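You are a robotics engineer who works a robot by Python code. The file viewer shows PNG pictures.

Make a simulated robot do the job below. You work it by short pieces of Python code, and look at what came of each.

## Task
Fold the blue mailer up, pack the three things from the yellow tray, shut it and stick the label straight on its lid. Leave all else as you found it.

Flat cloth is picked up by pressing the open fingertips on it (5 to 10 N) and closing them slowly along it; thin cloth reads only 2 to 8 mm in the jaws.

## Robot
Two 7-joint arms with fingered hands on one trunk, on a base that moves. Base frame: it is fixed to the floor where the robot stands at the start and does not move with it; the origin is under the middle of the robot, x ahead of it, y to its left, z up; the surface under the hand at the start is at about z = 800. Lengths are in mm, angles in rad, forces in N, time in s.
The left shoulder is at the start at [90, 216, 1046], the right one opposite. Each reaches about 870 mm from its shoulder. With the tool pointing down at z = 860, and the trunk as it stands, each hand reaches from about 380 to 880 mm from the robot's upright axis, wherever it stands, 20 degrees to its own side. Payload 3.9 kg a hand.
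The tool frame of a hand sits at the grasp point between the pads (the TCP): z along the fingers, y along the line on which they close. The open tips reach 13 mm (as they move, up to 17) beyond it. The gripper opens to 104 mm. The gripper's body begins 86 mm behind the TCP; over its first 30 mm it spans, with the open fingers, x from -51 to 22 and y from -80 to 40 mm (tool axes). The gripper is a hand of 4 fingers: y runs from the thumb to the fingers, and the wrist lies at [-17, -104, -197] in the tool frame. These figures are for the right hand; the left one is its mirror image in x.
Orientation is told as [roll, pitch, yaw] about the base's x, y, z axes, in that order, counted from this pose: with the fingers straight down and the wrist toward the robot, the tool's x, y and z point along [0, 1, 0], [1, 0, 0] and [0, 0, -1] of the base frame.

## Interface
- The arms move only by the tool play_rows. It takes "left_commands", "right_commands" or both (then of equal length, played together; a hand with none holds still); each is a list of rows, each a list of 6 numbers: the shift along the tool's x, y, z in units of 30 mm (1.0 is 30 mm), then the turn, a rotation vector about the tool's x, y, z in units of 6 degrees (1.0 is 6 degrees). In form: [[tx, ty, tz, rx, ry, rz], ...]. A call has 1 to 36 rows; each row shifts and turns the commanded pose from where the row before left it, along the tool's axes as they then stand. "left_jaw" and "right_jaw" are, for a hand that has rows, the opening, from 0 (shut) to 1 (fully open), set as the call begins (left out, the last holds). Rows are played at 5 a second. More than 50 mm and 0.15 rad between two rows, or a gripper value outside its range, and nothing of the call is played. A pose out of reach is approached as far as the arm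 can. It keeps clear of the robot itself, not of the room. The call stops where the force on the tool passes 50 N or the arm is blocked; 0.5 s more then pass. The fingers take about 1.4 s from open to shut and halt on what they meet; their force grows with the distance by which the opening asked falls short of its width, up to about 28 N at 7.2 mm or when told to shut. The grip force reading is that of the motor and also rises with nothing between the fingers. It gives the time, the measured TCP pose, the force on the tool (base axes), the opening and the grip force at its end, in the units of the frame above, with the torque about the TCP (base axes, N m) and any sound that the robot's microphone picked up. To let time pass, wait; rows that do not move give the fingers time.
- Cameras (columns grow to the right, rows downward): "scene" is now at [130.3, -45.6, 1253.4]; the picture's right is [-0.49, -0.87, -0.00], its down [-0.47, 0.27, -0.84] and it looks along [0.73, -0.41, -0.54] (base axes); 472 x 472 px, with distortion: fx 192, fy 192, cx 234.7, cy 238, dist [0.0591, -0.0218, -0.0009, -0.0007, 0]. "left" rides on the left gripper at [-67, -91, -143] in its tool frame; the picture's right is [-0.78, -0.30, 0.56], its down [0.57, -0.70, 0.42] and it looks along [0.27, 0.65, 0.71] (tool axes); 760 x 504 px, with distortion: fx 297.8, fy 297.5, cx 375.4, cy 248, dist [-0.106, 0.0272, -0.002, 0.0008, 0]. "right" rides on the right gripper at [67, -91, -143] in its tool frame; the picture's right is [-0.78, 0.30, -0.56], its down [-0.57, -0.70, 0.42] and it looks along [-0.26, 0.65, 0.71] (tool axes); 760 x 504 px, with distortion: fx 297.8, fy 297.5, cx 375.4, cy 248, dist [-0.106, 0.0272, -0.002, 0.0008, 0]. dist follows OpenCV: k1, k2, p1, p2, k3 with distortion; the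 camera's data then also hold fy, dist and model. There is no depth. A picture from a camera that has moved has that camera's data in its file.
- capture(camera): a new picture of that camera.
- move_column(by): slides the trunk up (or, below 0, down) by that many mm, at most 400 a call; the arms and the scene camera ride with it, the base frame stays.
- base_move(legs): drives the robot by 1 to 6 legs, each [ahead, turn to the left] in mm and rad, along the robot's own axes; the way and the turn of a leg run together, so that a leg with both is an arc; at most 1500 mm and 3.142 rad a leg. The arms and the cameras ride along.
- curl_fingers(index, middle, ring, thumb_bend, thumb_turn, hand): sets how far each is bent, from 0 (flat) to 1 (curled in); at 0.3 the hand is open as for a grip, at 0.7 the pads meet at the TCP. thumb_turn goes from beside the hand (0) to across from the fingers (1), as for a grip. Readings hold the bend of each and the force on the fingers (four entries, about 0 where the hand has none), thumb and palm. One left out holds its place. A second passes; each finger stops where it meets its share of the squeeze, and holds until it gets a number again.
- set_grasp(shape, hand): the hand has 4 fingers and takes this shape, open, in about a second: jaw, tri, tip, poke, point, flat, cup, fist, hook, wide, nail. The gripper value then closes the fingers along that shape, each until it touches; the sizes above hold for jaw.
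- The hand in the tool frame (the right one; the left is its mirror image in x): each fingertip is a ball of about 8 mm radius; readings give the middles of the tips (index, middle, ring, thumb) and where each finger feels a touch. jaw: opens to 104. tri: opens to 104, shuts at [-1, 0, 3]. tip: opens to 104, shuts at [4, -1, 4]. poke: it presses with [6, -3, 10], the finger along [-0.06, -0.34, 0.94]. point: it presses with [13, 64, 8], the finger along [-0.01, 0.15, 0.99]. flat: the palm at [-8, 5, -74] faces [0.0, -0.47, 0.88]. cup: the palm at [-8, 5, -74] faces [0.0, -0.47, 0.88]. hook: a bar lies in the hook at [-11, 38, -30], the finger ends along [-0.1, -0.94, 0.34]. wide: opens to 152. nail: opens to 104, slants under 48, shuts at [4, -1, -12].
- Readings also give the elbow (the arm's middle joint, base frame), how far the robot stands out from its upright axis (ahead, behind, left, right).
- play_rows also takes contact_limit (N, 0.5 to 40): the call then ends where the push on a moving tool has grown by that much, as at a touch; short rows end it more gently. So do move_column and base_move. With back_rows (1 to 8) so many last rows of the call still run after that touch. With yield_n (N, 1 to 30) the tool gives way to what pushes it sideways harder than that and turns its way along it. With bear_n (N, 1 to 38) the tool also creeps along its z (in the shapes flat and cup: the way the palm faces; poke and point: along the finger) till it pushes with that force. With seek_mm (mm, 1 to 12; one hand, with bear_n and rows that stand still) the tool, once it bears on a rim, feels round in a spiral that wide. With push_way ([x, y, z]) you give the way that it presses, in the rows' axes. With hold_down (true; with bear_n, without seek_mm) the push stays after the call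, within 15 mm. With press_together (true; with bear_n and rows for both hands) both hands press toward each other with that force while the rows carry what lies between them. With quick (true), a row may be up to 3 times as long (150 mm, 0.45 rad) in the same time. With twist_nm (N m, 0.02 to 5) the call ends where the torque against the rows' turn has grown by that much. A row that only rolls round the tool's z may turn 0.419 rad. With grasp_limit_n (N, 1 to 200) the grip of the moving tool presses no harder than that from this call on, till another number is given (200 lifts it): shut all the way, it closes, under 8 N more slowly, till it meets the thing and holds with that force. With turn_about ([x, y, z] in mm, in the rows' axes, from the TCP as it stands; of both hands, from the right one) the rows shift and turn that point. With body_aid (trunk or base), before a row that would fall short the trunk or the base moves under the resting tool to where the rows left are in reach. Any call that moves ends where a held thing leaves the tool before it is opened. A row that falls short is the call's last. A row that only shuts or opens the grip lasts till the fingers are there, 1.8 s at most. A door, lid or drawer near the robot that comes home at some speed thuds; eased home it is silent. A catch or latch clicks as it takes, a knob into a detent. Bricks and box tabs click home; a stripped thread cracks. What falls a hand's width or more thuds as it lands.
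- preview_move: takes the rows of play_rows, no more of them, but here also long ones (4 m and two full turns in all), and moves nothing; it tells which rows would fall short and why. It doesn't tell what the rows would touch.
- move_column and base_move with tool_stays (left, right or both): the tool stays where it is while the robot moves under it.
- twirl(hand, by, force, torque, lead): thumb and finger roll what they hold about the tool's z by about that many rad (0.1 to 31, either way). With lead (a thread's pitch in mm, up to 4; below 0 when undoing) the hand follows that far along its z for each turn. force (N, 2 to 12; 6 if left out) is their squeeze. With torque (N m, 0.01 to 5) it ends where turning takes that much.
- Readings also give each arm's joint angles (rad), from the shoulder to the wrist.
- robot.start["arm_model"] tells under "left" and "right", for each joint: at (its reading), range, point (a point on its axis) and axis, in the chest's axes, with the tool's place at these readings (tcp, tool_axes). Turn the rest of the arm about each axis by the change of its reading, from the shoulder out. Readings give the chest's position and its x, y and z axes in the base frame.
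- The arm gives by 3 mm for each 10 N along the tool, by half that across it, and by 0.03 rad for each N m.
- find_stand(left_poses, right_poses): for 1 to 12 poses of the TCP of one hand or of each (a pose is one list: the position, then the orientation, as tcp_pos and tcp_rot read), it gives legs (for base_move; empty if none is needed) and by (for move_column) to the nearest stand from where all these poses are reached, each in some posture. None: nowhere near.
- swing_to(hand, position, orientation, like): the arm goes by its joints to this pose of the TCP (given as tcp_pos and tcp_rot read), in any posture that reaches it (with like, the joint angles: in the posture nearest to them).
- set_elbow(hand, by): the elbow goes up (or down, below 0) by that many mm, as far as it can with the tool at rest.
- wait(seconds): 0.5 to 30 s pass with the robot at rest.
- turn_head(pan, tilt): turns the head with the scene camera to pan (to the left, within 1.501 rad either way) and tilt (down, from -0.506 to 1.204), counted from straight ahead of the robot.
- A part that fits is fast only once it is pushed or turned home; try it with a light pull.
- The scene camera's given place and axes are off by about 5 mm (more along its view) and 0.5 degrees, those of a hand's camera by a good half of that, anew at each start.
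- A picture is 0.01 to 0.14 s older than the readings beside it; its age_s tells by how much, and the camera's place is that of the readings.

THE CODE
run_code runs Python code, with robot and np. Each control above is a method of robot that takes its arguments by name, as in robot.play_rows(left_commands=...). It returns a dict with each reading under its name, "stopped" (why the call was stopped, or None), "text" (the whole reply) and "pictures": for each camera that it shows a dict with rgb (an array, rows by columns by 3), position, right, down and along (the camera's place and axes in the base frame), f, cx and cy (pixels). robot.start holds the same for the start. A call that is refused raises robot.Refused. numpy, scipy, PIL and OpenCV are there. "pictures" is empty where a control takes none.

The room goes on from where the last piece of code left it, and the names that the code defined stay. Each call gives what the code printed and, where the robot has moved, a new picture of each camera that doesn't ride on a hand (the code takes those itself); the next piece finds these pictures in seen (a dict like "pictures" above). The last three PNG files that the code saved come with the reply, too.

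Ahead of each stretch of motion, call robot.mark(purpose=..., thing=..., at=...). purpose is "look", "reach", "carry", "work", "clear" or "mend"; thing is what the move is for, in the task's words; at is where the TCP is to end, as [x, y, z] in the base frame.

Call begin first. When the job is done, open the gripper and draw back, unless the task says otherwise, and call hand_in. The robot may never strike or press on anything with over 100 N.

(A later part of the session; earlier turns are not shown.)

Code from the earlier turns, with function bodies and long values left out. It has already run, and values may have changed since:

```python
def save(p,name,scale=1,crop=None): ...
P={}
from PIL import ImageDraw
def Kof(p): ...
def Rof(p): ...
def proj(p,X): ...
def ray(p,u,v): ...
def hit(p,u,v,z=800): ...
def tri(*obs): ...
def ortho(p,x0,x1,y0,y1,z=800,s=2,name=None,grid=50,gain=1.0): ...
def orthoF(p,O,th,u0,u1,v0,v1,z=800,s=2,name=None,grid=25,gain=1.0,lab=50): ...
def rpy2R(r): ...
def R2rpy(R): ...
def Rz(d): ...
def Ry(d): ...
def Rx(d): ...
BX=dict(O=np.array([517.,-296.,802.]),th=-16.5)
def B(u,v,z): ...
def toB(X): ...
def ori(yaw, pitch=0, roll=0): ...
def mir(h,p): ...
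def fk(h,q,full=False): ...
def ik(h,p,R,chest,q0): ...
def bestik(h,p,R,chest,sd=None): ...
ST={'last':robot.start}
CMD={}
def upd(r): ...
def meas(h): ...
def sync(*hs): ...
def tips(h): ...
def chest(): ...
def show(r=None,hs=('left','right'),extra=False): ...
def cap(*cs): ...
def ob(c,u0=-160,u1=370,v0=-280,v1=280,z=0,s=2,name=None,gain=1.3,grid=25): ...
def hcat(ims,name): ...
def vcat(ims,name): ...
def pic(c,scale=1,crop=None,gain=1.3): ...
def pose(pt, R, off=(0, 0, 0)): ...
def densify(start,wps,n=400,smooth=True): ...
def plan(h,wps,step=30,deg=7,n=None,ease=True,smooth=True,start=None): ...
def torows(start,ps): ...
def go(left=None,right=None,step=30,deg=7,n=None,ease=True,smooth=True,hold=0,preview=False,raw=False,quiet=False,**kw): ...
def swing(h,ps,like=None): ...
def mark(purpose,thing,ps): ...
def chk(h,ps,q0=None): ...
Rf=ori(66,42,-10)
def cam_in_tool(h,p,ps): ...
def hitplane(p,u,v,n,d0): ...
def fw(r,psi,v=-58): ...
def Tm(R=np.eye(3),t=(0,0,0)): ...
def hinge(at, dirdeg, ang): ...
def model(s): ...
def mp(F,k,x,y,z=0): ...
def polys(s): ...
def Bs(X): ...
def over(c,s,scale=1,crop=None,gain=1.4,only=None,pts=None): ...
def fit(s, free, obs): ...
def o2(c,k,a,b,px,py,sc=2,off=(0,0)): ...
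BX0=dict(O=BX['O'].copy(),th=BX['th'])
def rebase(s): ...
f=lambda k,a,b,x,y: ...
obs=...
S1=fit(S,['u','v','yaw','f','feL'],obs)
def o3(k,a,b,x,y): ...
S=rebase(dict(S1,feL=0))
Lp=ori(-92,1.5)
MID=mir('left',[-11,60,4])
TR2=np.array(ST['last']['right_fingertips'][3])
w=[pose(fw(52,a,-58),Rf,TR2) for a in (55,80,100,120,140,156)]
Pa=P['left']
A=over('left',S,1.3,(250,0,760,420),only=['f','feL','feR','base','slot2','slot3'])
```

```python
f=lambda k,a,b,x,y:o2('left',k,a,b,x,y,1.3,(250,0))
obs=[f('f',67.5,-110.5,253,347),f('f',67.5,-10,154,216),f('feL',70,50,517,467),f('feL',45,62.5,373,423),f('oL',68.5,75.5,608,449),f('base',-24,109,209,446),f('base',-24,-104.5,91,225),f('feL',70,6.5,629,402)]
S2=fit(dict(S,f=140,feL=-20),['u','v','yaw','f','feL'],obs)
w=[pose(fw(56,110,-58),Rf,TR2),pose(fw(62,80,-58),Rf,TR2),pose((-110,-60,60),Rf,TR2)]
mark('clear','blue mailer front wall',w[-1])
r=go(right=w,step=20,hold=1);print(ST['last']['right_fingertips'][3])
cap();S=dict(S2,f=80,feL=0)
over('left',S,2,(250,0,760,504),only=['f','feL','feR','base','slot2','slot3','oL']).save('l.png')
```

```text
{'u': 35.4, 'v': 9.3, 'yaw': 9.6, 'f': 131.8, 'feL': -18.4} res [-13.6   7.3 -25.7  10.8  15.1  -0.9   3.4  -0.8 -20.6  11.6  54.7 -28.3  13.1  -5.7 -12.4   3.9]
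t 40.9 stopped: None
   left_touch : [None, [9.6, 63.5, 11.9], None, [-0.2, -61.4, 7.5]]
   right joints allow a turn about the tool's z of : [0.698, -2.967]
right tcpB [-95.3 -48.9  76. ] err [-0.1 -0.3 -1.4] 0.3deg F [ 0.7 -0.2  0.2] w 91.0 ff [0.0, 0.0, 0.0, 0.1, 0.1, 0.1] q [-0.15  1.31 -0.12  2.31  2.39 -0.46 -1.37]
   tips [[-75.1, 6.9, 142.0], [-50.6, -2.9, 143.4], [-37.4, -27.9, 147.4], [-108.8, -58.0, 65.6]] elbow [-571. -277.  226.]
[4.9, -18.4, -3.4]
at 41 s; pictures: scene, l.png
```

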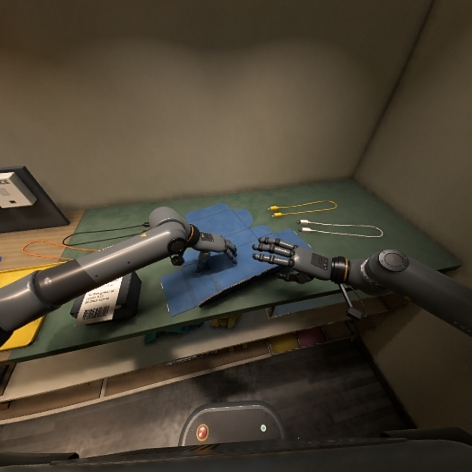

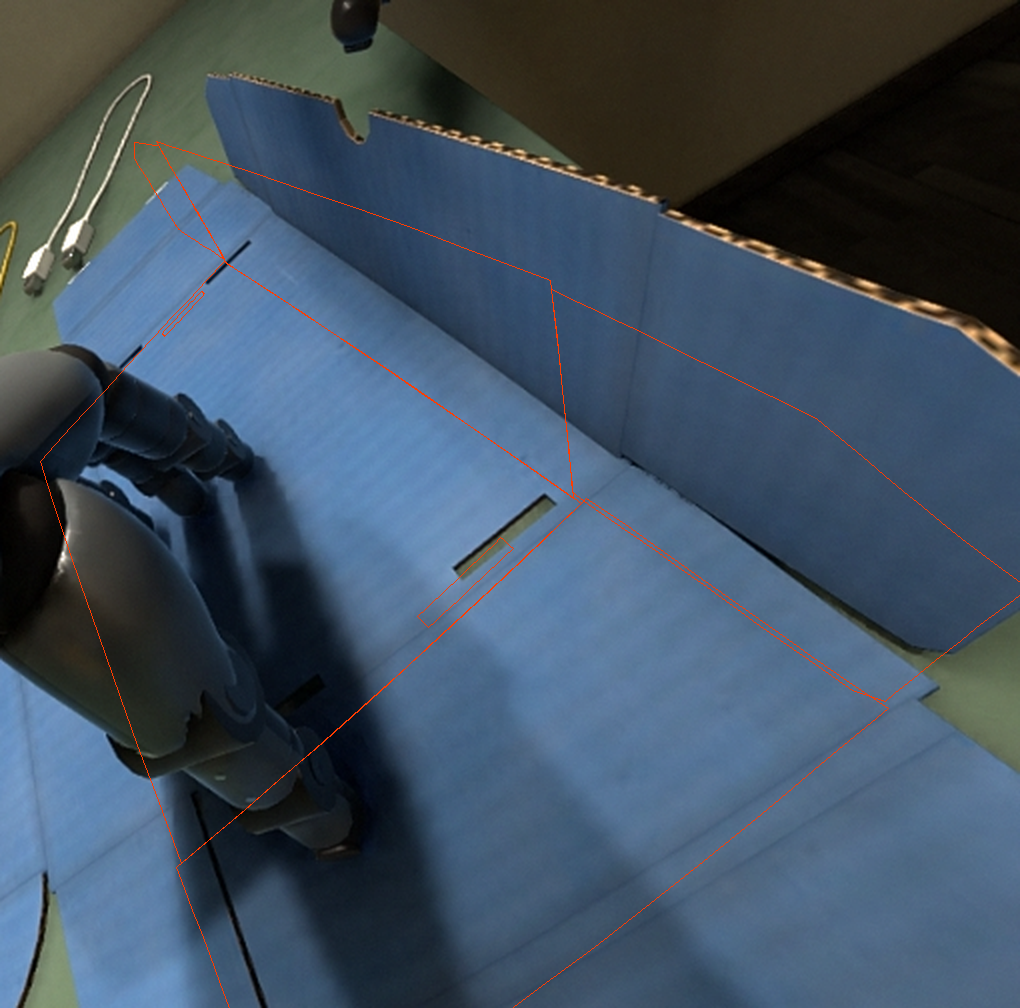

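```python
f=lambda k,a,b,x,y:o2('left',k,a,b,x,y,2,(250,0))
obs=[f('base',-54,104.5,545,494),f('base',-24,104.5,453,569),f('oL',68.5,75.5,939,689),f('base',-73.5,110.5,622,457),f('base',-54,-104.5,249,243),f('f',67.5,-110.5,664,207),f('f',67.5,110.5,233,77),f('feL',45,62.5,955,328),f('base',73.5,110.5,193,793)]
S3=fit(dict(S,u=10,v=0,f=70,feL=0),['u','v','yaw','f','feL'],obs)
f=lambda k,a,b,x,y:o2(Pa,k,a,b,x,y,1.3,(250,0))
obs=[f('f',67.5,-110.5,253,347),f('f',67.5,-10,154,216),f('feL',70,50,517,467),f('feL',45,62.5,373,423),f('feL',70,6.5,629,402)]
S2=fit(dict(S3,f=140,feL=-20),['f','feL'],obs)
hcat([over('left',S3,1.2,(200,0,760,504)),over('scene',S3,3,(80,180,360,380))],'l.png')
```

```text
{'u': 11.7, 'v': 0.7, 'yaw': 4.4, 'f': 72.7, 'feL': -1.0} res [-0.9  1.6  0.1  0.6 -0.9 -1.9 -0.8  2.   1.4  1.3 -1.2 -3.1 -1.8 -1.   1.5  2.4  3.1 -1.7]
{'f': 143.3, 'feL': -17.4} res [ 2.1  2.2 -2.2  1.9  2.6  5.6  2.   1.1  9.4  0.4]
at 41 s; pictures: l.png
```

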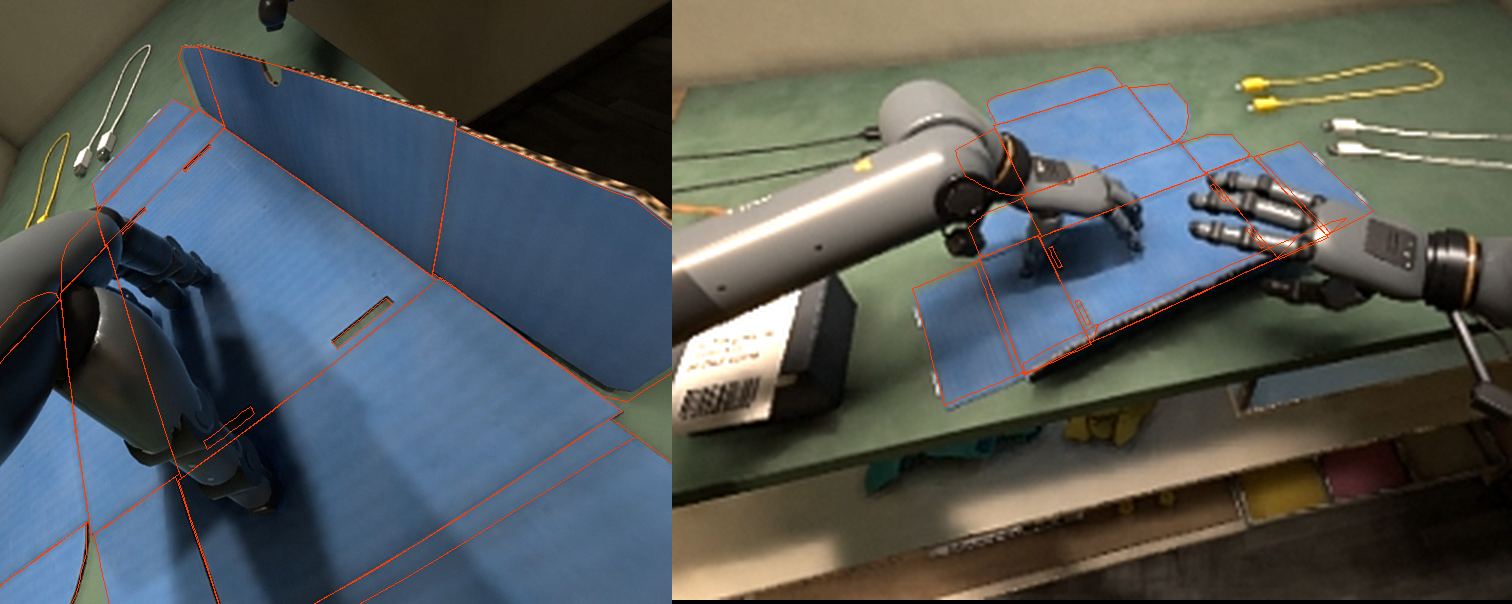

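```python
S=rebase(dict(S3,feL=0))
def T0(u,v,z): return BX0['O']+Rz(BX0['th'])@np.array([u,v,z],float)
def toT(X): return (np.asarray(X,float)-BX0['O'])@Rz(BX0['th'])
print('dispenser in box frame',[toB(T0(u,v,69)).round() for u in(-80,24) for v in (319,437)])
print('plugs',[toB(T0(*p)).round() for p in [(250,310,0),(300,310,0),(165,435,0),(120,450,0),(265,-165,0),(160,-248,0)]])
cp,cR=chest();print('shoulders',toB(cp+cR@[90,216,24]),toB(cp+cR@[90,-216,24]))
qr0=np.array([0.5,1.,-.8,2.2,1.,-1.2,0.3])
for o in [(0,0,30),(0,8,30),(0,8,20)]:
    R=ori(*o);print(o,Rz(-BX['th'])@R[:,2]*10)
    chk('right',[pose((-80,-20,48),R),pose((-80,-20,105),R)],qr0)
chk('right',[pose((-10,-60,10),ori(90)),pose((-30,-208,10),ori(90)),pose((-10,-60,10),ori(75)),pose((-30,-208,10),ori(75))]);
IT=mir('left',[14,96,-24])
def bk(r,a,v): return (73.5+r*np.cos(np.radians(a)),v,r*np.sin(np.radians(a)))
chk('left',[pose((205,135,7),ori(-85,10),IT),pose(bk(125,25,90),ori(-90,20),IT),pose(bk(120,85,90),ori(-90,20),IT),pose(bk(100,130,85),ori(-90,10),IT)]);
```

```text
frame {'O': array([ 560.3, -305.2,  803. ]), 'th': 0.2999999999999998}
dispenser in box frame [array([-26., 335.,  69.]), array([  8., 448.,  69.]), array([ 73., 305.,  69.]), array([107., 418.,  69.])]
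plugs [array([287., 231.,   0.]), array([335., 217.,   0.]), array([242., 376.,   0.]), array([203., 403.,   0.]), array([ 164., -228.,    0.]), array([  40., -277.,    0.])]
shoulders [-292.5  416.3  334.2] [-468.6   21.8  334.3]
(0, 0, 30) [ 0.   5.  -8.7]
right [-80. -20.  48.] err 0.0 [ 0.14  0.92 -0.38  2.33  1.06 -1.07  0.63] elbow [-520. -205.  133.] wrist [-184. -133.  210.]
right [-80. -20. 105.] err 0.0 [ 0.24  1.02 -0.32  2.39  1.19 -1.11  0.73] elbow [-508. -228.  164.] wrist [-184. -133.  267.]
(0, 8, 30) [ 1.2  5.  -8.6]
right [-80. -20.  48.] err 0.0 [ 0.02  0.84 -0.33  2.36  0.98 -0.98  0.51] elbow [-545. -181.  111.] wrist [-206. -133.  194.]
right [-80. -20. 105.] err 0.0 [ 0.09  0.86 -0.23  2.43  1.06 -1.09  0.6 ] elbow [-528. -194.  121.] wrist [-206. -133.  251.]
(0, 8, 20) [ 1.3  3.4 -9.3]
right [-80. -20.  48.] err 0.0 [ 0.04  0.8  -0.4   2.41  0.73 -1.09  0.57] elbow [-535. -175.  103.] wrist [-208. -103.  211.]
right [-80. -20. 105.] err 0.0 [ 0.14  0.82 -0.31  2.48  0.84 -1.22  0.64] elbow [-512. -190.  114.] wrist [-208. -103.  268.]
right [-10. -60.  10.] err 0.0 [ 1.01  0.89 -0.98  1.59  1.91 -1.34 -1.23] elbow [-338. -227.  245.] wrist [   7. -164.  207.]
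right [ -30. -208.   10.] err 0.0 [ 1.04  0.98 -0.98  1.26  2.03 -1.52 -1.59] elbow [-353. -240.  266.] wrist [ -13. -312.  207.]
right [-10. -60.  10.] err 0.0 [ 0.9   0.94 -0.9   1.72  1.79 -1.21 -0.96] elbow [-366. -236.  232.] wrist [ -21. -165.  207.]
right [ -30. -208.   10.] err 0.0 [ 0.89  1.04 -0.83  1.4   1.94 -1.39 -1.32] elbow [-385. -249.  249.] wrist [ -41. -313.  207.]
left [211.1 226.3 -33.3] err 0.0 [ 0.51  0.87 -0.42  1.49  1.56 -1.06 -0.84] elbow [-84. 549. 160.] wrist [216. 364. 142.]
left [200.8 172.   -2.6] err 0.0 [ 0.52  0.74 -0.31  1.46  1.62 -1.11 -0.95] elbow [-84. 520. 141.] wrist [218. 337. 146.]
left [ 98.  172.   64.2] err 0.0 [ 0.31  0.95 -0.28  2.02  1.58 -1.   -0.59] elbow [-121.  594.  156.] wrist [115. 337. 213.]
left [ 23.2 175.4  36.3] err 0.0 [ 0.23  1.02 -0.39  2.26  1.31 -1.02 -0.32] elbow [-137.  613.  160.] wrist [ 40. 312. 212.]
at 41 s; pictures: none, as the robot has not moved
```

```python
MCP=np.array([[12,31,-73],[-11,36,-70],[-35,31,-74.]]);TB=np.array([0,-12,-78.])
def knee(a,b,l1,l2,side):
    d=b-a;L=np.linalg.norm(d)
    if L>=l1+l2: return a+d*l1/(l1+l2)
    x=(l1*l1-l2*l2+L*L)/(2*L);hh=np.sqrt(max(l1*l1-x*x,0));e=d/L
    n=np.cross(e,[side,0,0]);n/=np.linalg.norm(n);return a+e*x+n*hh
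def spheres(h,tp=None):
    tp=mir(h,ST['last'][h+'_fingertips']) if tp is None else np.array(tp,float)   # right-hand coordinates
    out=[]
    def capz(a,b,r1,r2,nm,n=5):
        for t in np.linspace(0,1,n): out.append((np.array(a)*(1-t)+np.array(b)*t,r1*(1-t)+r2*t,nm))
    for i,nm in enumerate(['index','middle','ring']):
        k=knee(MCP[i],tp[i],45,42,1);capz(MCP[i],k,11,11,nm+'1');capz(k,tp[i],11,8,nm+'2',6)
        capz(MCP[i],[MCP[i][0]*.8-3,-38,-115],13,15,'palm',6)
    k=knee(TB,tp[3],47,44,-1);capz(TB,k,19,13,'thenar');capz(k,tp[3],13,8,'thumb',6)
    capz([-17,-55,-131],[-17,-104,-197],34,46,'wrist');capz([20,-62,-135],[67,-91,-143],8,8,'camarm');out.append((np.array([70,-98,-150.]),20,'cam'))
    return mir(h,np.array([o[0] for o in out])),np.array([o[1] for o in out]),[o[2] for o in out]
def wsph(h,ps,tp=None):
    c,r,n=spheres(h,tp);return toB(ps[0]+c@ps[1].T),r,n
def dpoly(C,X):
    n=np.cross(X[1]-X[0],X[2]-X[1]);n/=np.linalg.norm(n);dn=(C-X[0])@n;ins=np.ones(len(C),bool);de=np.full(len(C),1e9)
    cen=X.mean(0)
    for a,b in zip(X,np.roll(X,-1,0)):
        e=b-a;m=np.cross(n,e);m*=np.sign(m@(cen-a));ins&=((C-a)@m>=0)
        t=np.clip((C-a)@e/(e@e),0,1);de=np.minimum(de,np.linalg.norm(C-a-t[:,None]*e,axis=1))
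    return np.where(ins,np.abs(dn),de)
def clear(h,ps,s=None,tp=None,other=None,lim=8,tag=''):
    C,r,n=wsph(h,ps,tp);res=[]
    def add(nm,d):
        i=np.argmin(d)
        if d[i]<lim: res.append(f'{nm}:{n[i]} {d[i]:.0f}')
    T=toT(Bs(C)); add('table',np.where(T[:,0]>-125-r,C[:,2]+2.5-r,99))
    q=np.maximum(np.maximum(np.array([-80,319,-3])-T,T-np.array([24,437,70])),0);add('dispenser',np.linalg.norm(q,axis=1)-r)
    if s is not None:
        F,Pn=model(s)
        for k in Pn: add(k,dpoly(C,np.array([mp(F,k,*p,-1.25) for p in Pn[k]]))-r-1.25)
    if other is not None:
        C2,r2,n2=wsph('left' if h=='right' else 'right',*other);D=np.linalg.norm(C[:,None]-C2[None],axis=2)-r[:,None]-r2[None]
        i,j=np.unravel_index(D.argmin(),D.shape)
        if D[i,j]<lim+15: res.append(f'otherhand {n[i]}-{n2[j]} {D[i,j]:.0f}')
    print(tag,h,toB(ps[0]).round(),res)
def drawhand(im,c,h,scale,crop):
    d=ImageDraw.Draw(im);C,r,n=wsph(h,meas(h));p=P[c]
    for X,rr in zip(Bs(C),r):
        e=(proj(p,X)[0]-crop[:2]+.5)*scale;k=rr*p['f']/((X-p['position'])@p['along'])*scale
        d.ellipse([e[0]-k,e[1]-k,e[0]+k,e[1]+k],outline=(0,255,0))
    return im
crop=(130,200,370,320);im=pic('scene',6,crop,1.6)
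for h in ('left','right'): drawhand(im,'scene',h,6,crop)
im.save('s.png')
```

```text
at 41 s; pictures: s.png
```

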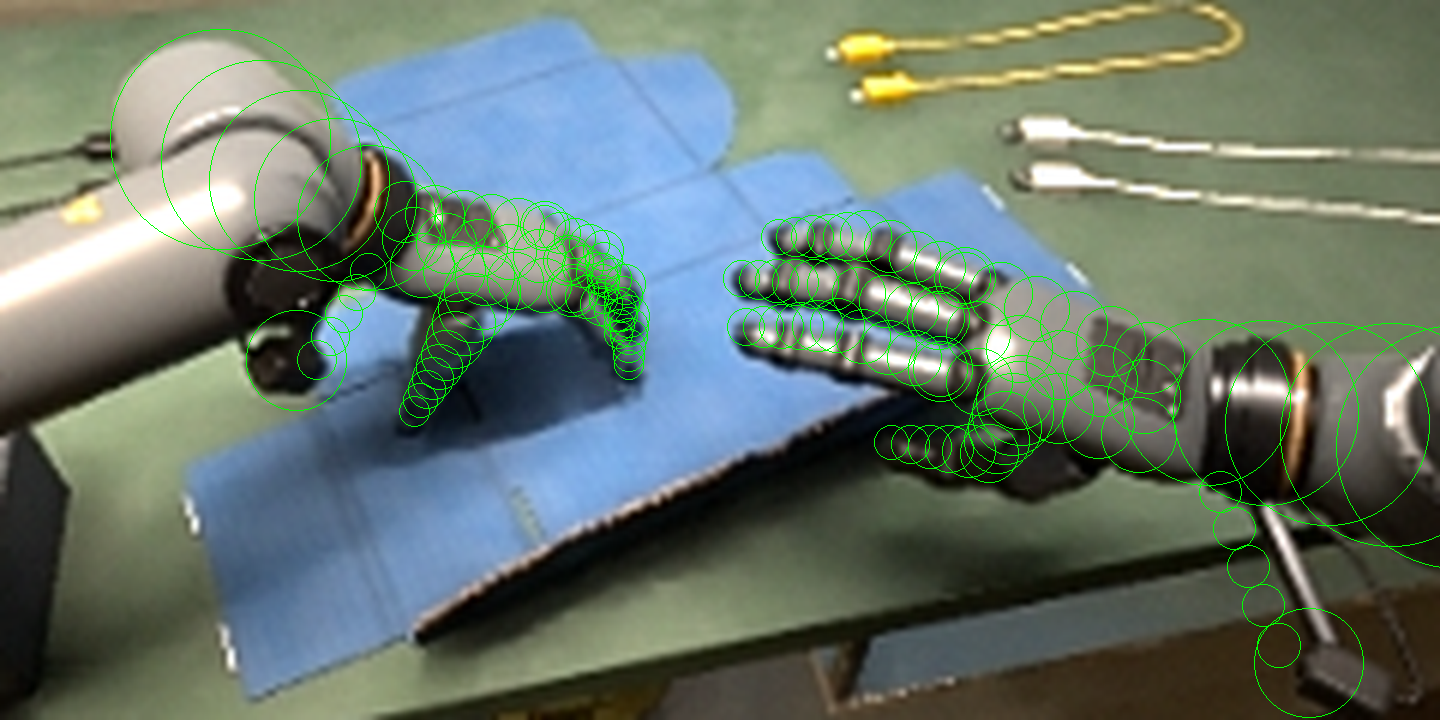

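```python
Rp=ori(0,12,28)
g=np.array([-89,-28,47.]);zt=Rz(-BX['th'])@Rp[:,2]
wR=[pose((-100,-62,112),ori(22,25,15)),pose(g-zt*60,Rp)]
Lo=ori(-88,8)
wL=[pose((40,95,50),CMD['left'][1]),pose((205,185,55),Lo,IT)]
half=[[10,34,4],[-11,34,4],[-33,34,0],[0,-34,2]]
for ps in plan('right',wR)[::2]: clear('right',ps,S,half)
clear('right',pose(g,Rp),S,half)
clear('left',wL[-1],S)
go(left=wL,right=wR,preview=True);
```

```text
right [-109.  -44.   82.] []
 right [-104.  -55.  101.] []
 right [-100.  -62.  112.] []
 right [-100.  -61.  110.] []
 right [-100.  -58.  102.] []
 right [-89. -28.  47.] []
 left [216. 277.  18.] ['table:thumb 2']
13 rows: every row is in reach
left fingertips at the last pose, as now bent (base frame): [[765.0, -88.0, 826.0], [788.0, -89.0, 826.0], [812.0, -88.0, 830.0], [773.0, 31.0, 813.0]]
right fingertips at the last pose, as now bent (base frame): [[540.0, -355.0, 938.0], [549.0, -375.0, 921.0], [545.0, -400.0, 913.0], [440.0, -359.0, 903.0]]
at 41 s; pictures: scene
```

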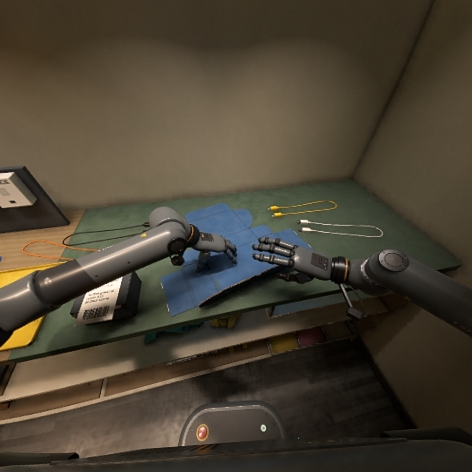

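```python
wL=[pose((40,95,55),CMD['left'][1]),pose((205,180,85),Lo,IT)]
mark('reach','blue mailer front wall and lid',pose(g,Rp))
r=go(left=wL,right=wR+[pose(g,Rp)],right_jaw=0.5,step=22)
r=upd(robot.set_grasp(shape='flat',hand='left'));show(r,('left',),True)
r=go(right=[CMD['right']],right_jaw=0.0,hold=1)
cap()
hcat([over('left',S),over('right',S)],'l.png')
```

```text
t 44.9 stopped: None
   left joints allow a turn about the tool's z of : [2.269, -3.491]
   right joints allow a turn about the tool's z of : [2.094, -0.175]
left tcpB [215.1 270.4  48.4] err [-0.7 -1.8  0.5] 0.9deg F [ 0.7 -0.   0.1] w 100.0 ff [0.0, 0.0, 0.1, 0.0, 0.0, 0.0] q [ 0.65  1.16 -0.54  1.55  1.85 -1.12 -0.86]
   tips [[204.3, 211.4, 52.9], [227.9, 209.7, 51.5], [251.6, 211.4, 56.1], [212.8, 329.2, 39.8]] elbow [-67. 587. 235.]
right tcpB [-88.1 -28.4  45.8] err [ 0.9 -0.4 -1.2] 0.3deg F [-0.  -0.5  0.3] w 51.7 ff [0.1, 0.1, 0.0, 0.0, 0.0, 0.0] q [ 0.31  1.46 -0.82  2.41  0.73 -0.36  1.03]
   tips [[-54.4, -17.4, 53.8], [-53.1, -36.0, 44.9], [-51.6, -56.9, 38.5], [-122.0, -27.4, 35.9]] elbow [-543. -260.  269.]
t 45.8 stopped: None
left tcpB [215.  270.5  48.5] err [-0.8 -1.7  0.6] 0.9deg F [ 0.2 -0.4  0. ] w 0.1 ff [0.1, 0.0, 0.0, 0.0, 0.0, 0.0] q [ 0.65  1.16 -0.54  1.55  1.85 -1.12 -0.86]
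   tips [[201.6, 181.8, 80.8], [228.2, 172.2, 76.7], [256.3, 178.7, 81.8], [168.2, 223.6, 100.1]] elbow [-67. 587. 235.]
    flat [0.02, 0.03, 0.0, 0.7, 0.05] [[-15.5, 91.8, -20.5], [10.9, 101.4, -15.2], [39.1, 96.3, -21.2], [-48.0, 52.1, -45.0]]
t 48.4 stopped: None
   left_mean force : [-0.12, -0.15, 0.11]
   right_mean force : [0.29, 0.1, 0.28]
   right_touch : [[6.9, -1.2, 3.0], [-11.2, -2.0, 3.7], [-30.0, -0.8, 1.4], [-0.2, -5.1, 1.8]]
   right joints allow a turn about the tool's z of : [2.094, -0.175]
right tcpB [-88.7 -28.6  47.1] err [ 0.3 -0.6  0.1] 0.4deg F [ 0.5 -1.   2.3] w 0.0 ff [14.6, 6.5, 5.0, 0.1, 24.9, 0.0] q [ 0.31  1.47 -0.82  2.41  0.73 -0.35  1.02]
   tips [[-86.5, -21.3, 47.2], [-83.3, -37.0, 39.9], [-81.5, -54.6, 33.8], [-99.7, -27.5, 42.8]] elbow [-542. -263.  269.]
at 48 s; pictures: scene, l.png
```

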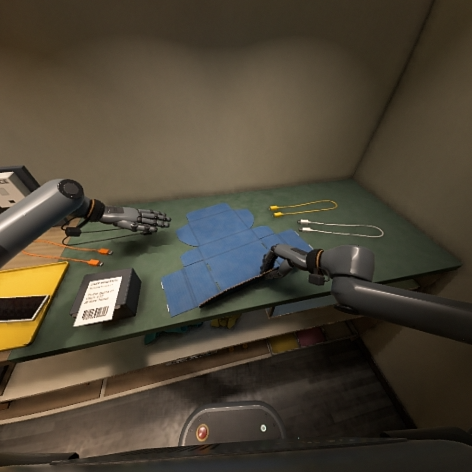

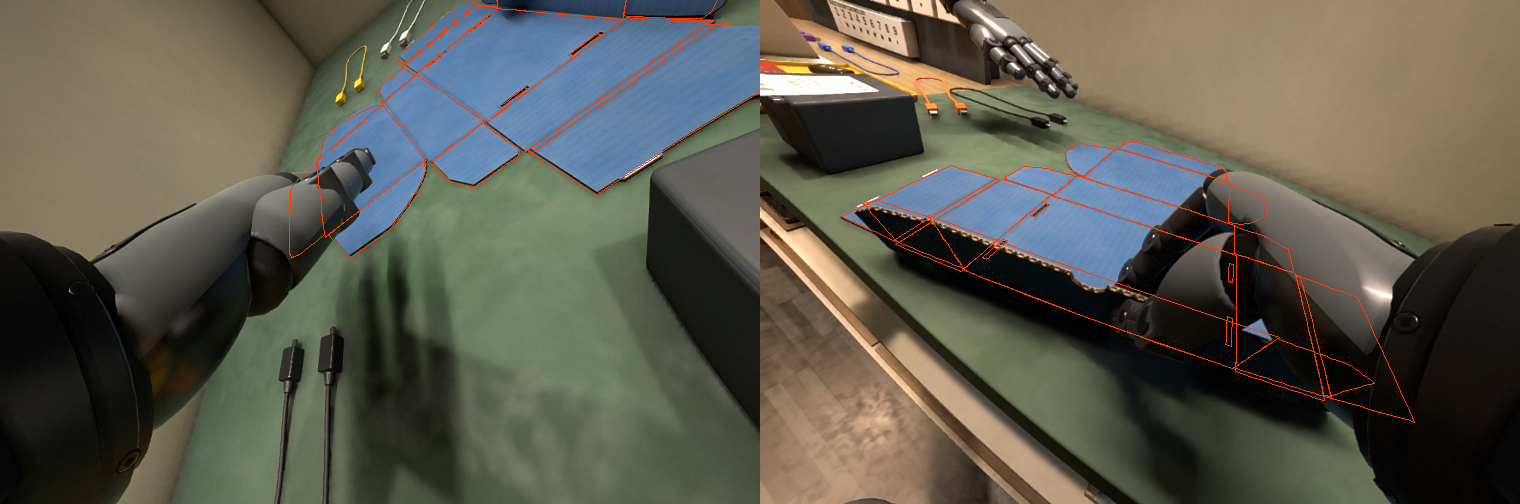

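```python
FLAT=mir('left',ST['last']['left_fingertips']); IT=np.array(ST['last']['left_fingertips'][0]); MT=np.array(ST['last']['left_fingertips'][1])
def rotB(ps,Rb,about=None,shift=(0,0,0)):
    Z=Rz(BX['th']);Rw=Z@Rb@Z.T;c=ps[0] if about is None else B(*about)
    return (c+Rw@(ps[0]-c)+Z@np.array(shift,float),Rw@ps[1])
Rhold=CMD['right']
up=rotB(Rhold,Rx(6.5)@Ry(6),shift=(0,0,56))
Lo=ori(-90,12)
Lpre=pose((232,180,9),Lo,MT)
clear('left',Lpre,S,FLAT,lim=15);clear('left',pose((232,122,8),Lo,MT),None,FLAT,lim=15)
mark('work','blue mailer (lift it to get under the lid)',up)
r=go(left=[Lpre],right=[up],step=14,hold=1)
cap()
St=dict(S,rx=6.5,ry=6,z=50,u=5,v=5,f=73)
hcat([over('left',St),over('right',St)],'l.png')
```

```text
left [221. 279. -32.] ['table:index2 3', 'dL:middle2 12']
 left [221. 221. -33.] ['table:index2 2']
t 50.6 stopped: None
   right_touch : [[7.3, -1.5, 4.2], [-10.8, -1.9, 3.2], [-29.8, -3.9, 0.3], [-0.1, -6.3, 1.9]]
   left joints allow a turn about the tool's z of : [1.222, -3.665]
   right joints allow a turn about the tool's z of : [2.094, 0.0]
left tcpB [220.5 277.3 -31.3] err [-0.2 -2.   0.5] 0.7deg F [-0.1 -0.1  0.7] w 0.1 ff [0.1, 0.0, 0.0, 0.0, 0.0, 0.0] q [ 0.57  1.03 -0.52  1.37  1.89 -1.09 -1.1 ]
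   tips [[203.8, 189.6, 9.0], [231.2, 177.6, 8.6], [259.7, 186.7, 11.6], [179.4, 232.4, 26.3]] elbow [-75. 570. 195.]
right tcpB [-89.5 -27.8 101.9] err [-0.5  0.2 -1.1] 0.3deg F [0.2 0.4 0.1] w 0.0 ff [14.7, 5.7, 3.9, 0.0, 24.5, 0.1] q [ 0.58  1.63 -0.84  2.46  1.33 -0.38  0.85]
   tips [[-87.6, -20.3, 103.4], [-85.2, -35.2, 93.9], [-86.2, -52.8, 85.1], [-98.6, -26.7, 99.6]] elbow [-534. -264.  335.]
at 51 s; pictures: scene, l.png
```

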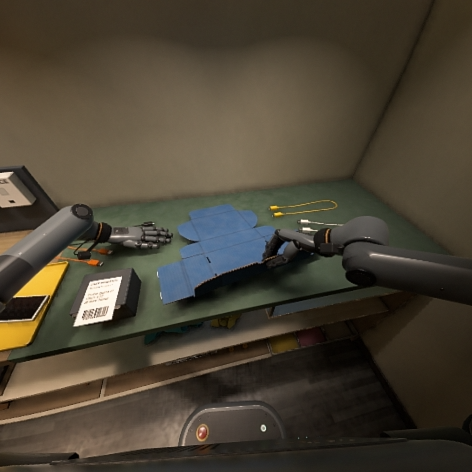

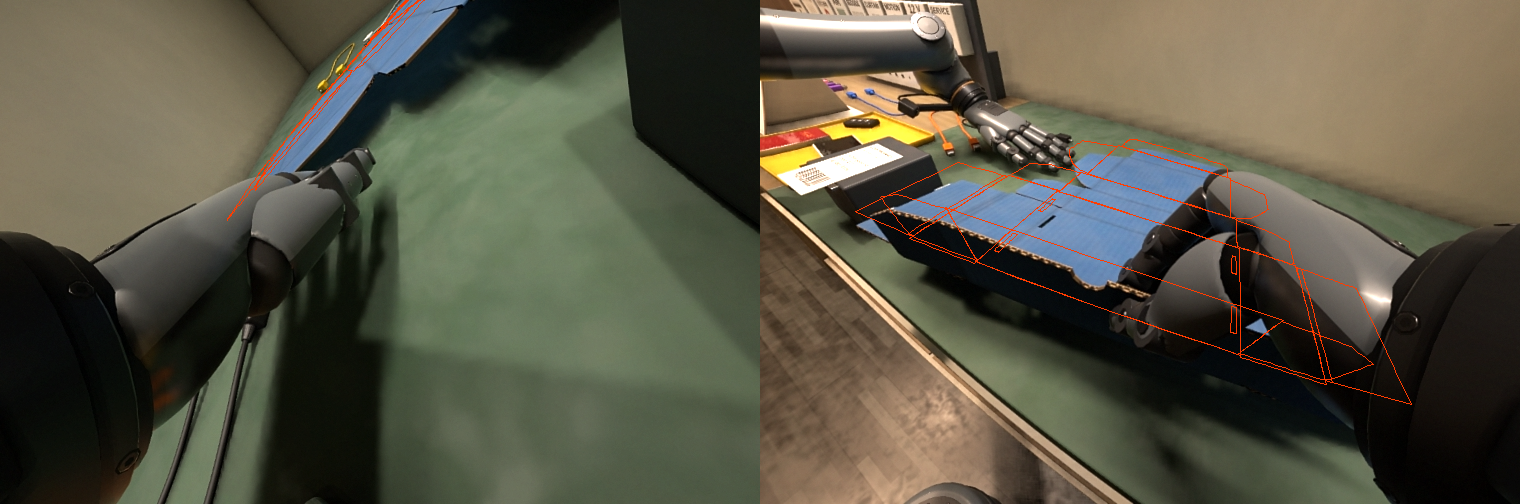

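```python
hcat([pic('left',4,(240,0,480,220),1.6),pic('right',4,(230,120,430,260),1.6)],'l.png')
```

```text
at 51 s; pictures: l.png
```

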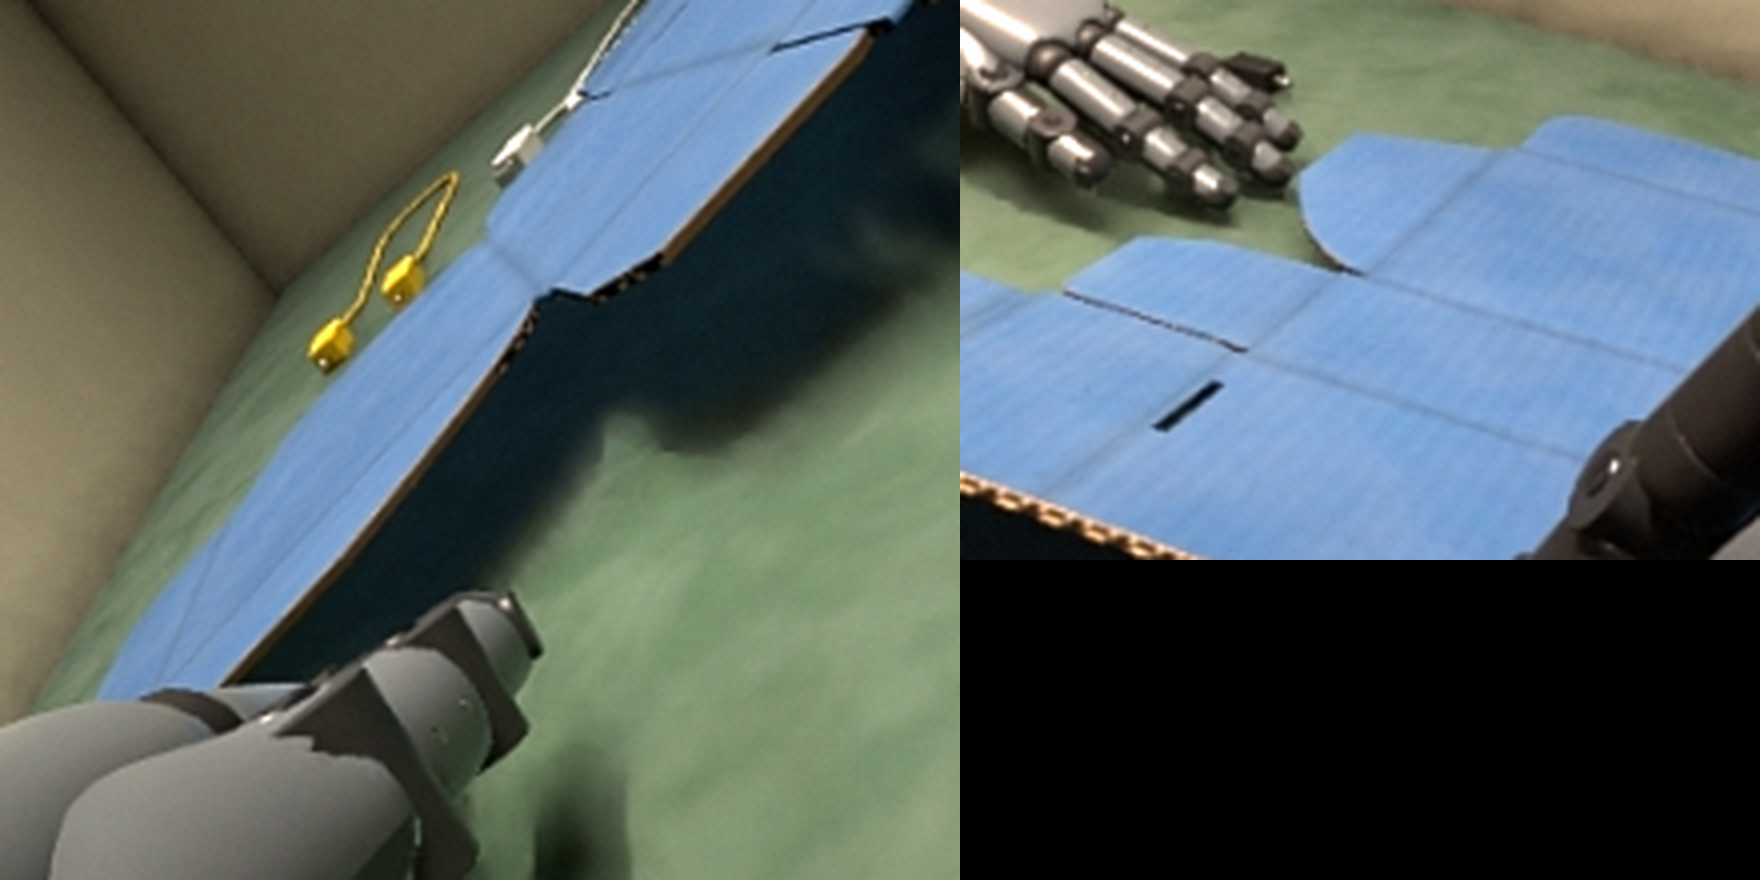

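```python
def px(x,y,sc,off,x0=0): return ((x-x0)/sc-.5+off[0],y/sc-.5+off[1])
for nm,a,b in [('dust corner',(348,548),(1298,180)),('ear corner',(662,250),(1136,237)),('lid corner',(538,298),(1364,273)),('back corner',(772,50),(1245,348))]:
    X,e=tri((P['left'],*px(*a,4,(240,0))),(P['right'],*px(*b,4,(230,120),960)));print(nm,toB(X),e)
```

```text
dust corner [194.1 151.7  30.1] [0.1, 0.1]
ear corner [117.4 176.9  39.4] [0.4, 0.4]
lid corner [132.7  98.1  31.7] [1.3, 1.3]
back corner [ 66.5 109.   40.3] [1.1, 1.1]
at 51 s; pictures: none, as the robot has not moved
```

```python
up2=rotB(up,Ry(-3),shift=(0,0,10))
Lo2=ori(-90,15)
wL=[pose((207,170,8),Lo,MT),pose((205,140,8),Lo2,MT),pose((205,112,11),Lo2,MT)]
mark('reach','blue mailer lid',wL[-1])
pl=plan('left',wL,step=12); pr=plan('right',[up2],step=5,ease=False)
pr=pr+[pr[-1]]*(len(pl)-len(pr))
r=go(left=pl,right=pr,raw=True)
cap()
hcat([pic('left',1.5,(200,0,560,300),1.6),pic('right',3,(180,90,450,260),1.6)],'l.png')
```

```text
t 53.1 stopped: None
   left_touch : [None, [13.1, 86.2, -48.9], None, None]
   right_touch : [[6.8, -1.4, 4.3], [-10.8, -2.7, 3.0], [-29.4, -5.3, 0.5], [0.7, -5.1, 2.6]]
   left joints allow a turn about the tool's z of : [2.269, -3.491]
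   right joints allow a turn about the tool's z of : [0.175, 0.0]
left tcpB [193.2 206.4 -33.5] err [-0.5 -2.7  1.4] 0.6deg F [-0.  -0.1 -0.4] w 0.1 ff [0.0, 0.5, 0.0, 0.1, 0.1, 0.0] q [ 0.58  0.98 -0.59  1.5   1.82 -0.95 -0.98]
   tips [[177.5, 120.3, 12.8], [203.3, 109.0, 11.2], [232.3, 118.2, 14.3], [151.9, 164.4, 26.1]] elbow [-70. 563. 185.]
right tcpB [-89.2 -27.8 112.1] err [-0.2  0.2 -0.9] 0.4deg F [-0.4 -0.2 -0.5] w 0.0 ff [18.8, 4.9, 1.9, 0.0, 25.7, 0.1] q [ 0.56  1.67 -0.82  2.48  1.31 -0.31  0.87]
   tips [[-87.4, -20.3, 113.7], [-86.2, -35.1, 103.4], [-86.2, -51.8, 96.4], [-98.6, -26.1, 109.8]] elbow [-541. -262.  340.]
at 53 s; pictures: scene, l.png
```

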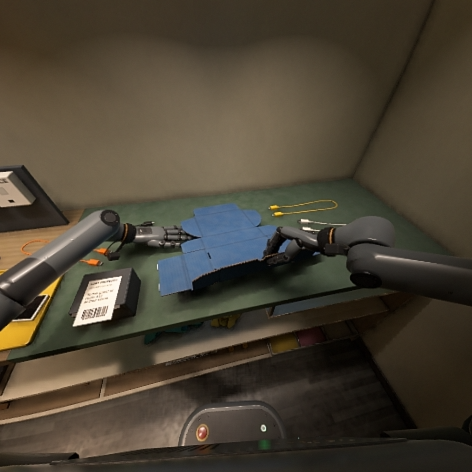

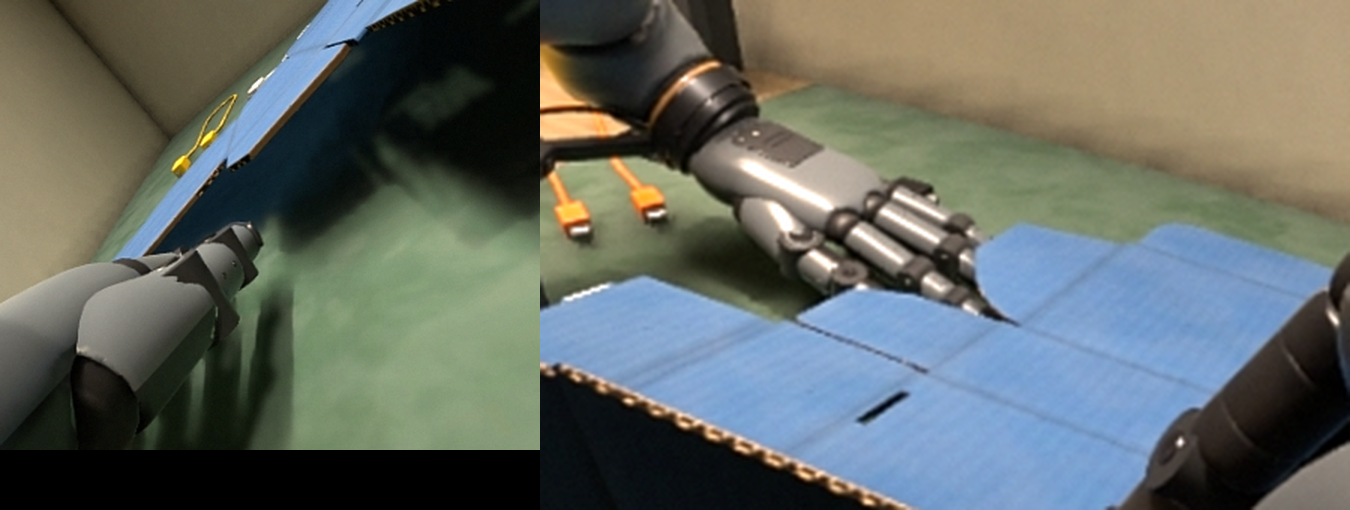

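```python
Lo3=ori(-90,19)
mark('carry','blue mailer (set it down again)',Rhold)
r=go(left=[pose((205,106,18),Lo3,MT)],right=[rotB(Rhold,np.eye(3),shift=(-1,0,0.5))],step=15,quiet=True)
Rpin=ori(82,2)
RM=np.array([-10.7,59.2,3.8])
OPEN=np.array([[12.7,58.5,3.3],[-10.7,59.2,3.8],[-35,60,0],[0.4,-59.7,0.9]])
mark('reach','blue mailer (hold its floor down)',pose((8,5,8),Rpin,RM))
r=go(right=[CMD['right']],right_jaw=0.4,quiet=True)
w=[pose(g-zt*55,Rp),pose((-55,-62,105),ori(40,8,12)),pose((0,-55,70),Rpin),pose((0,-55,30),Rpin)]
for ps in plan('right',w)[::2]: clear('right',ps,S,OPEN,lim=6)
go(right=w,preview=True)
cap()
hcat([over('left',dict(S,b=15)),over('right',dict(S,b=15))],'l.png')
```

```text
right [-92. -33.  56.] []
 right [-99. -54.  95.] []
 right [-91. -59. 101.] []
 right [-73. -61. 104.] []
 right [-56. -62. 105.] []
 right [-36. -61. 102.] []
 right [-15. -58.  92.] []
 right [ -1. -55.  77.] []
 right [  0. -55.  40.] []
18 rows: every row is in reach
right fingertips at the last pose, as now bent (base frame): [[554.0, -331.0, 829.0], [574.0, -333.0, 829.0], [595.0, -337.0, 833.0], [556.0, -389.0, 828.0]]
at 56 s; pictures: scene, l.png
```

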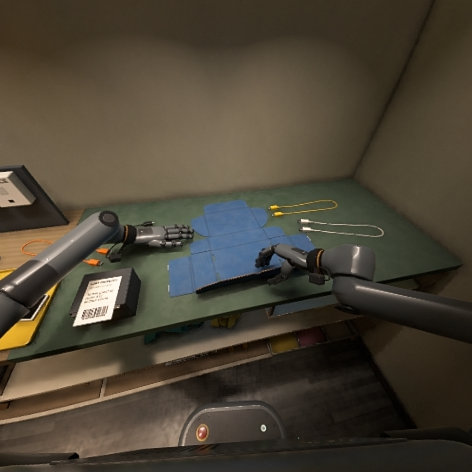

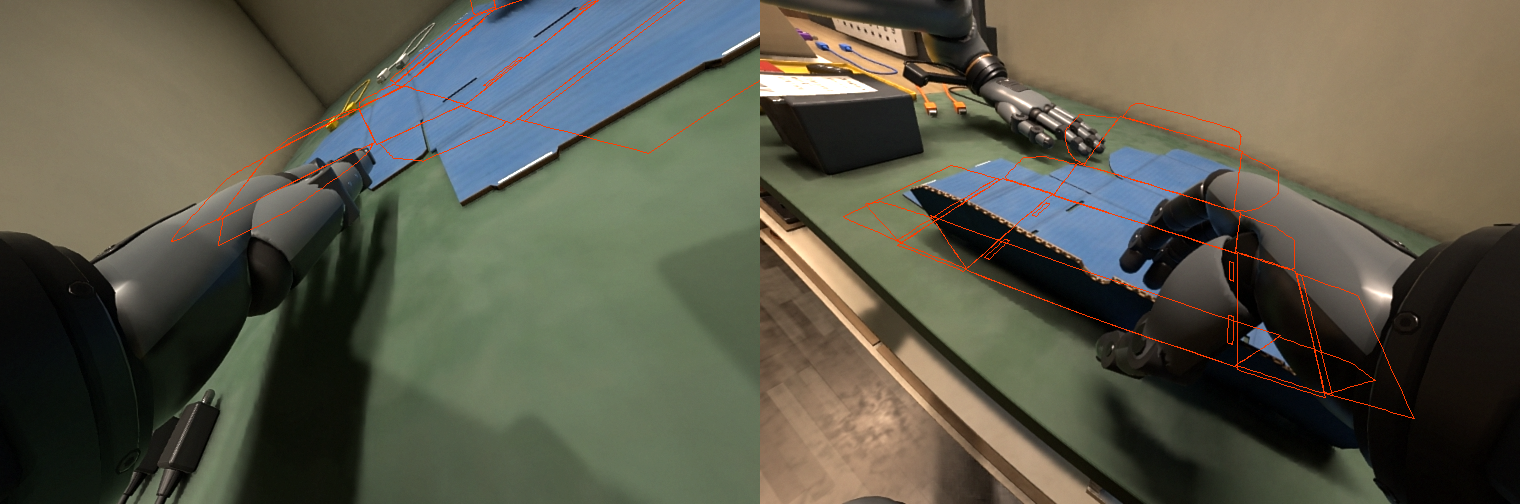

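```python
orthoF(P['scene'],BX0['O'],np.radians(BX0['th']),-160,400,-340,460,z=803,s=1.6,name='s.png',gain=1.3,grid=50)
pic('right',2,(0,100,520,450)).save('r.png')
print(ST['last']['text'])
```

```text
time_s: 56.4
left_tcp_pos: [752.6, -106.9, 768.4]
left_tcp_rot: [-0.001, -0.317, -1.572]
left_wrist_force: [1.2, 0.4, 0.3]
left_mean force: [0.0, 0.03, -0.26]
left_moment: [0.0, -0.02, 0.02]
left_grip_width: 0.1
left_finger_force: 0.1
left_shape: flat
left_bend: [0.0, 0.0, 0.0, 0.7, 0.0]
left_finger forces: [0.0, 0.0, 0.1, 0.1, 0.1, 0.0]
left_fingertips: [[-17.2, 95.4, -24.6], [11.5, 106.6, -19.4], [39.7, 97.1, -24.1], [-41.0, 55.9, -47.1]]
left_joint angles: [0.562, 0.948, -0.559, 1.471, 1.868, -0.941, -1.037]
left_elbow: [481.5, 250.4, 979.9]
right_tcp_pos: [469.3, -332.3, 849.3]
right_tcp_rot: [0.486, -0.206, 0.004]
right_wrist_force: [0.3, -0.1, 0.0]
right_mean force: [-0.18, -0.15, 0.72]
right_moment: [-0.01, -0.02, 0.01]
right_grip_width: 41.0
right_finger_force: 0.1
right_shape: jaw
right_bend: [0.54, 0.54, 0.54, 0.55, 1.0]
right_finger forces: [0.0, 0.0, 0.0, 0.0, 0.0, 0.0]
right_fingertips: [[9.7, 27.8, 3.4], [-11.4, 28.4, 3.6], [-32.4, 28.4, -0.1], [-0.4, -29.6, 3.4]]
right_joint angles: [0.309, 1.475, -0.815, 2.417, 0.738, -0.361, 1.033]
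right_elbow: [19.7, -569.6, 1073.0]
right joints allow a turn about the tool's z of: [2.094, -0.175]
trunk travel left (down, up): [-564.0, 376.0]
robot x, y, heading: [97.3, -53.1, -0.413]
stands out: [702.0, 242.0, 509.0, 571.0]
chest position: [97.2, -51.7, 1110.5]
chest axes: [[0.9153, -0.4027, -0.0001], [0.4027, 0.9153, 0.0], [0.0001, 0.0, 1.0]]
head pan, tilt: [-0.049, 0.799]
at 56 s; pictures: s.png, r.png
```

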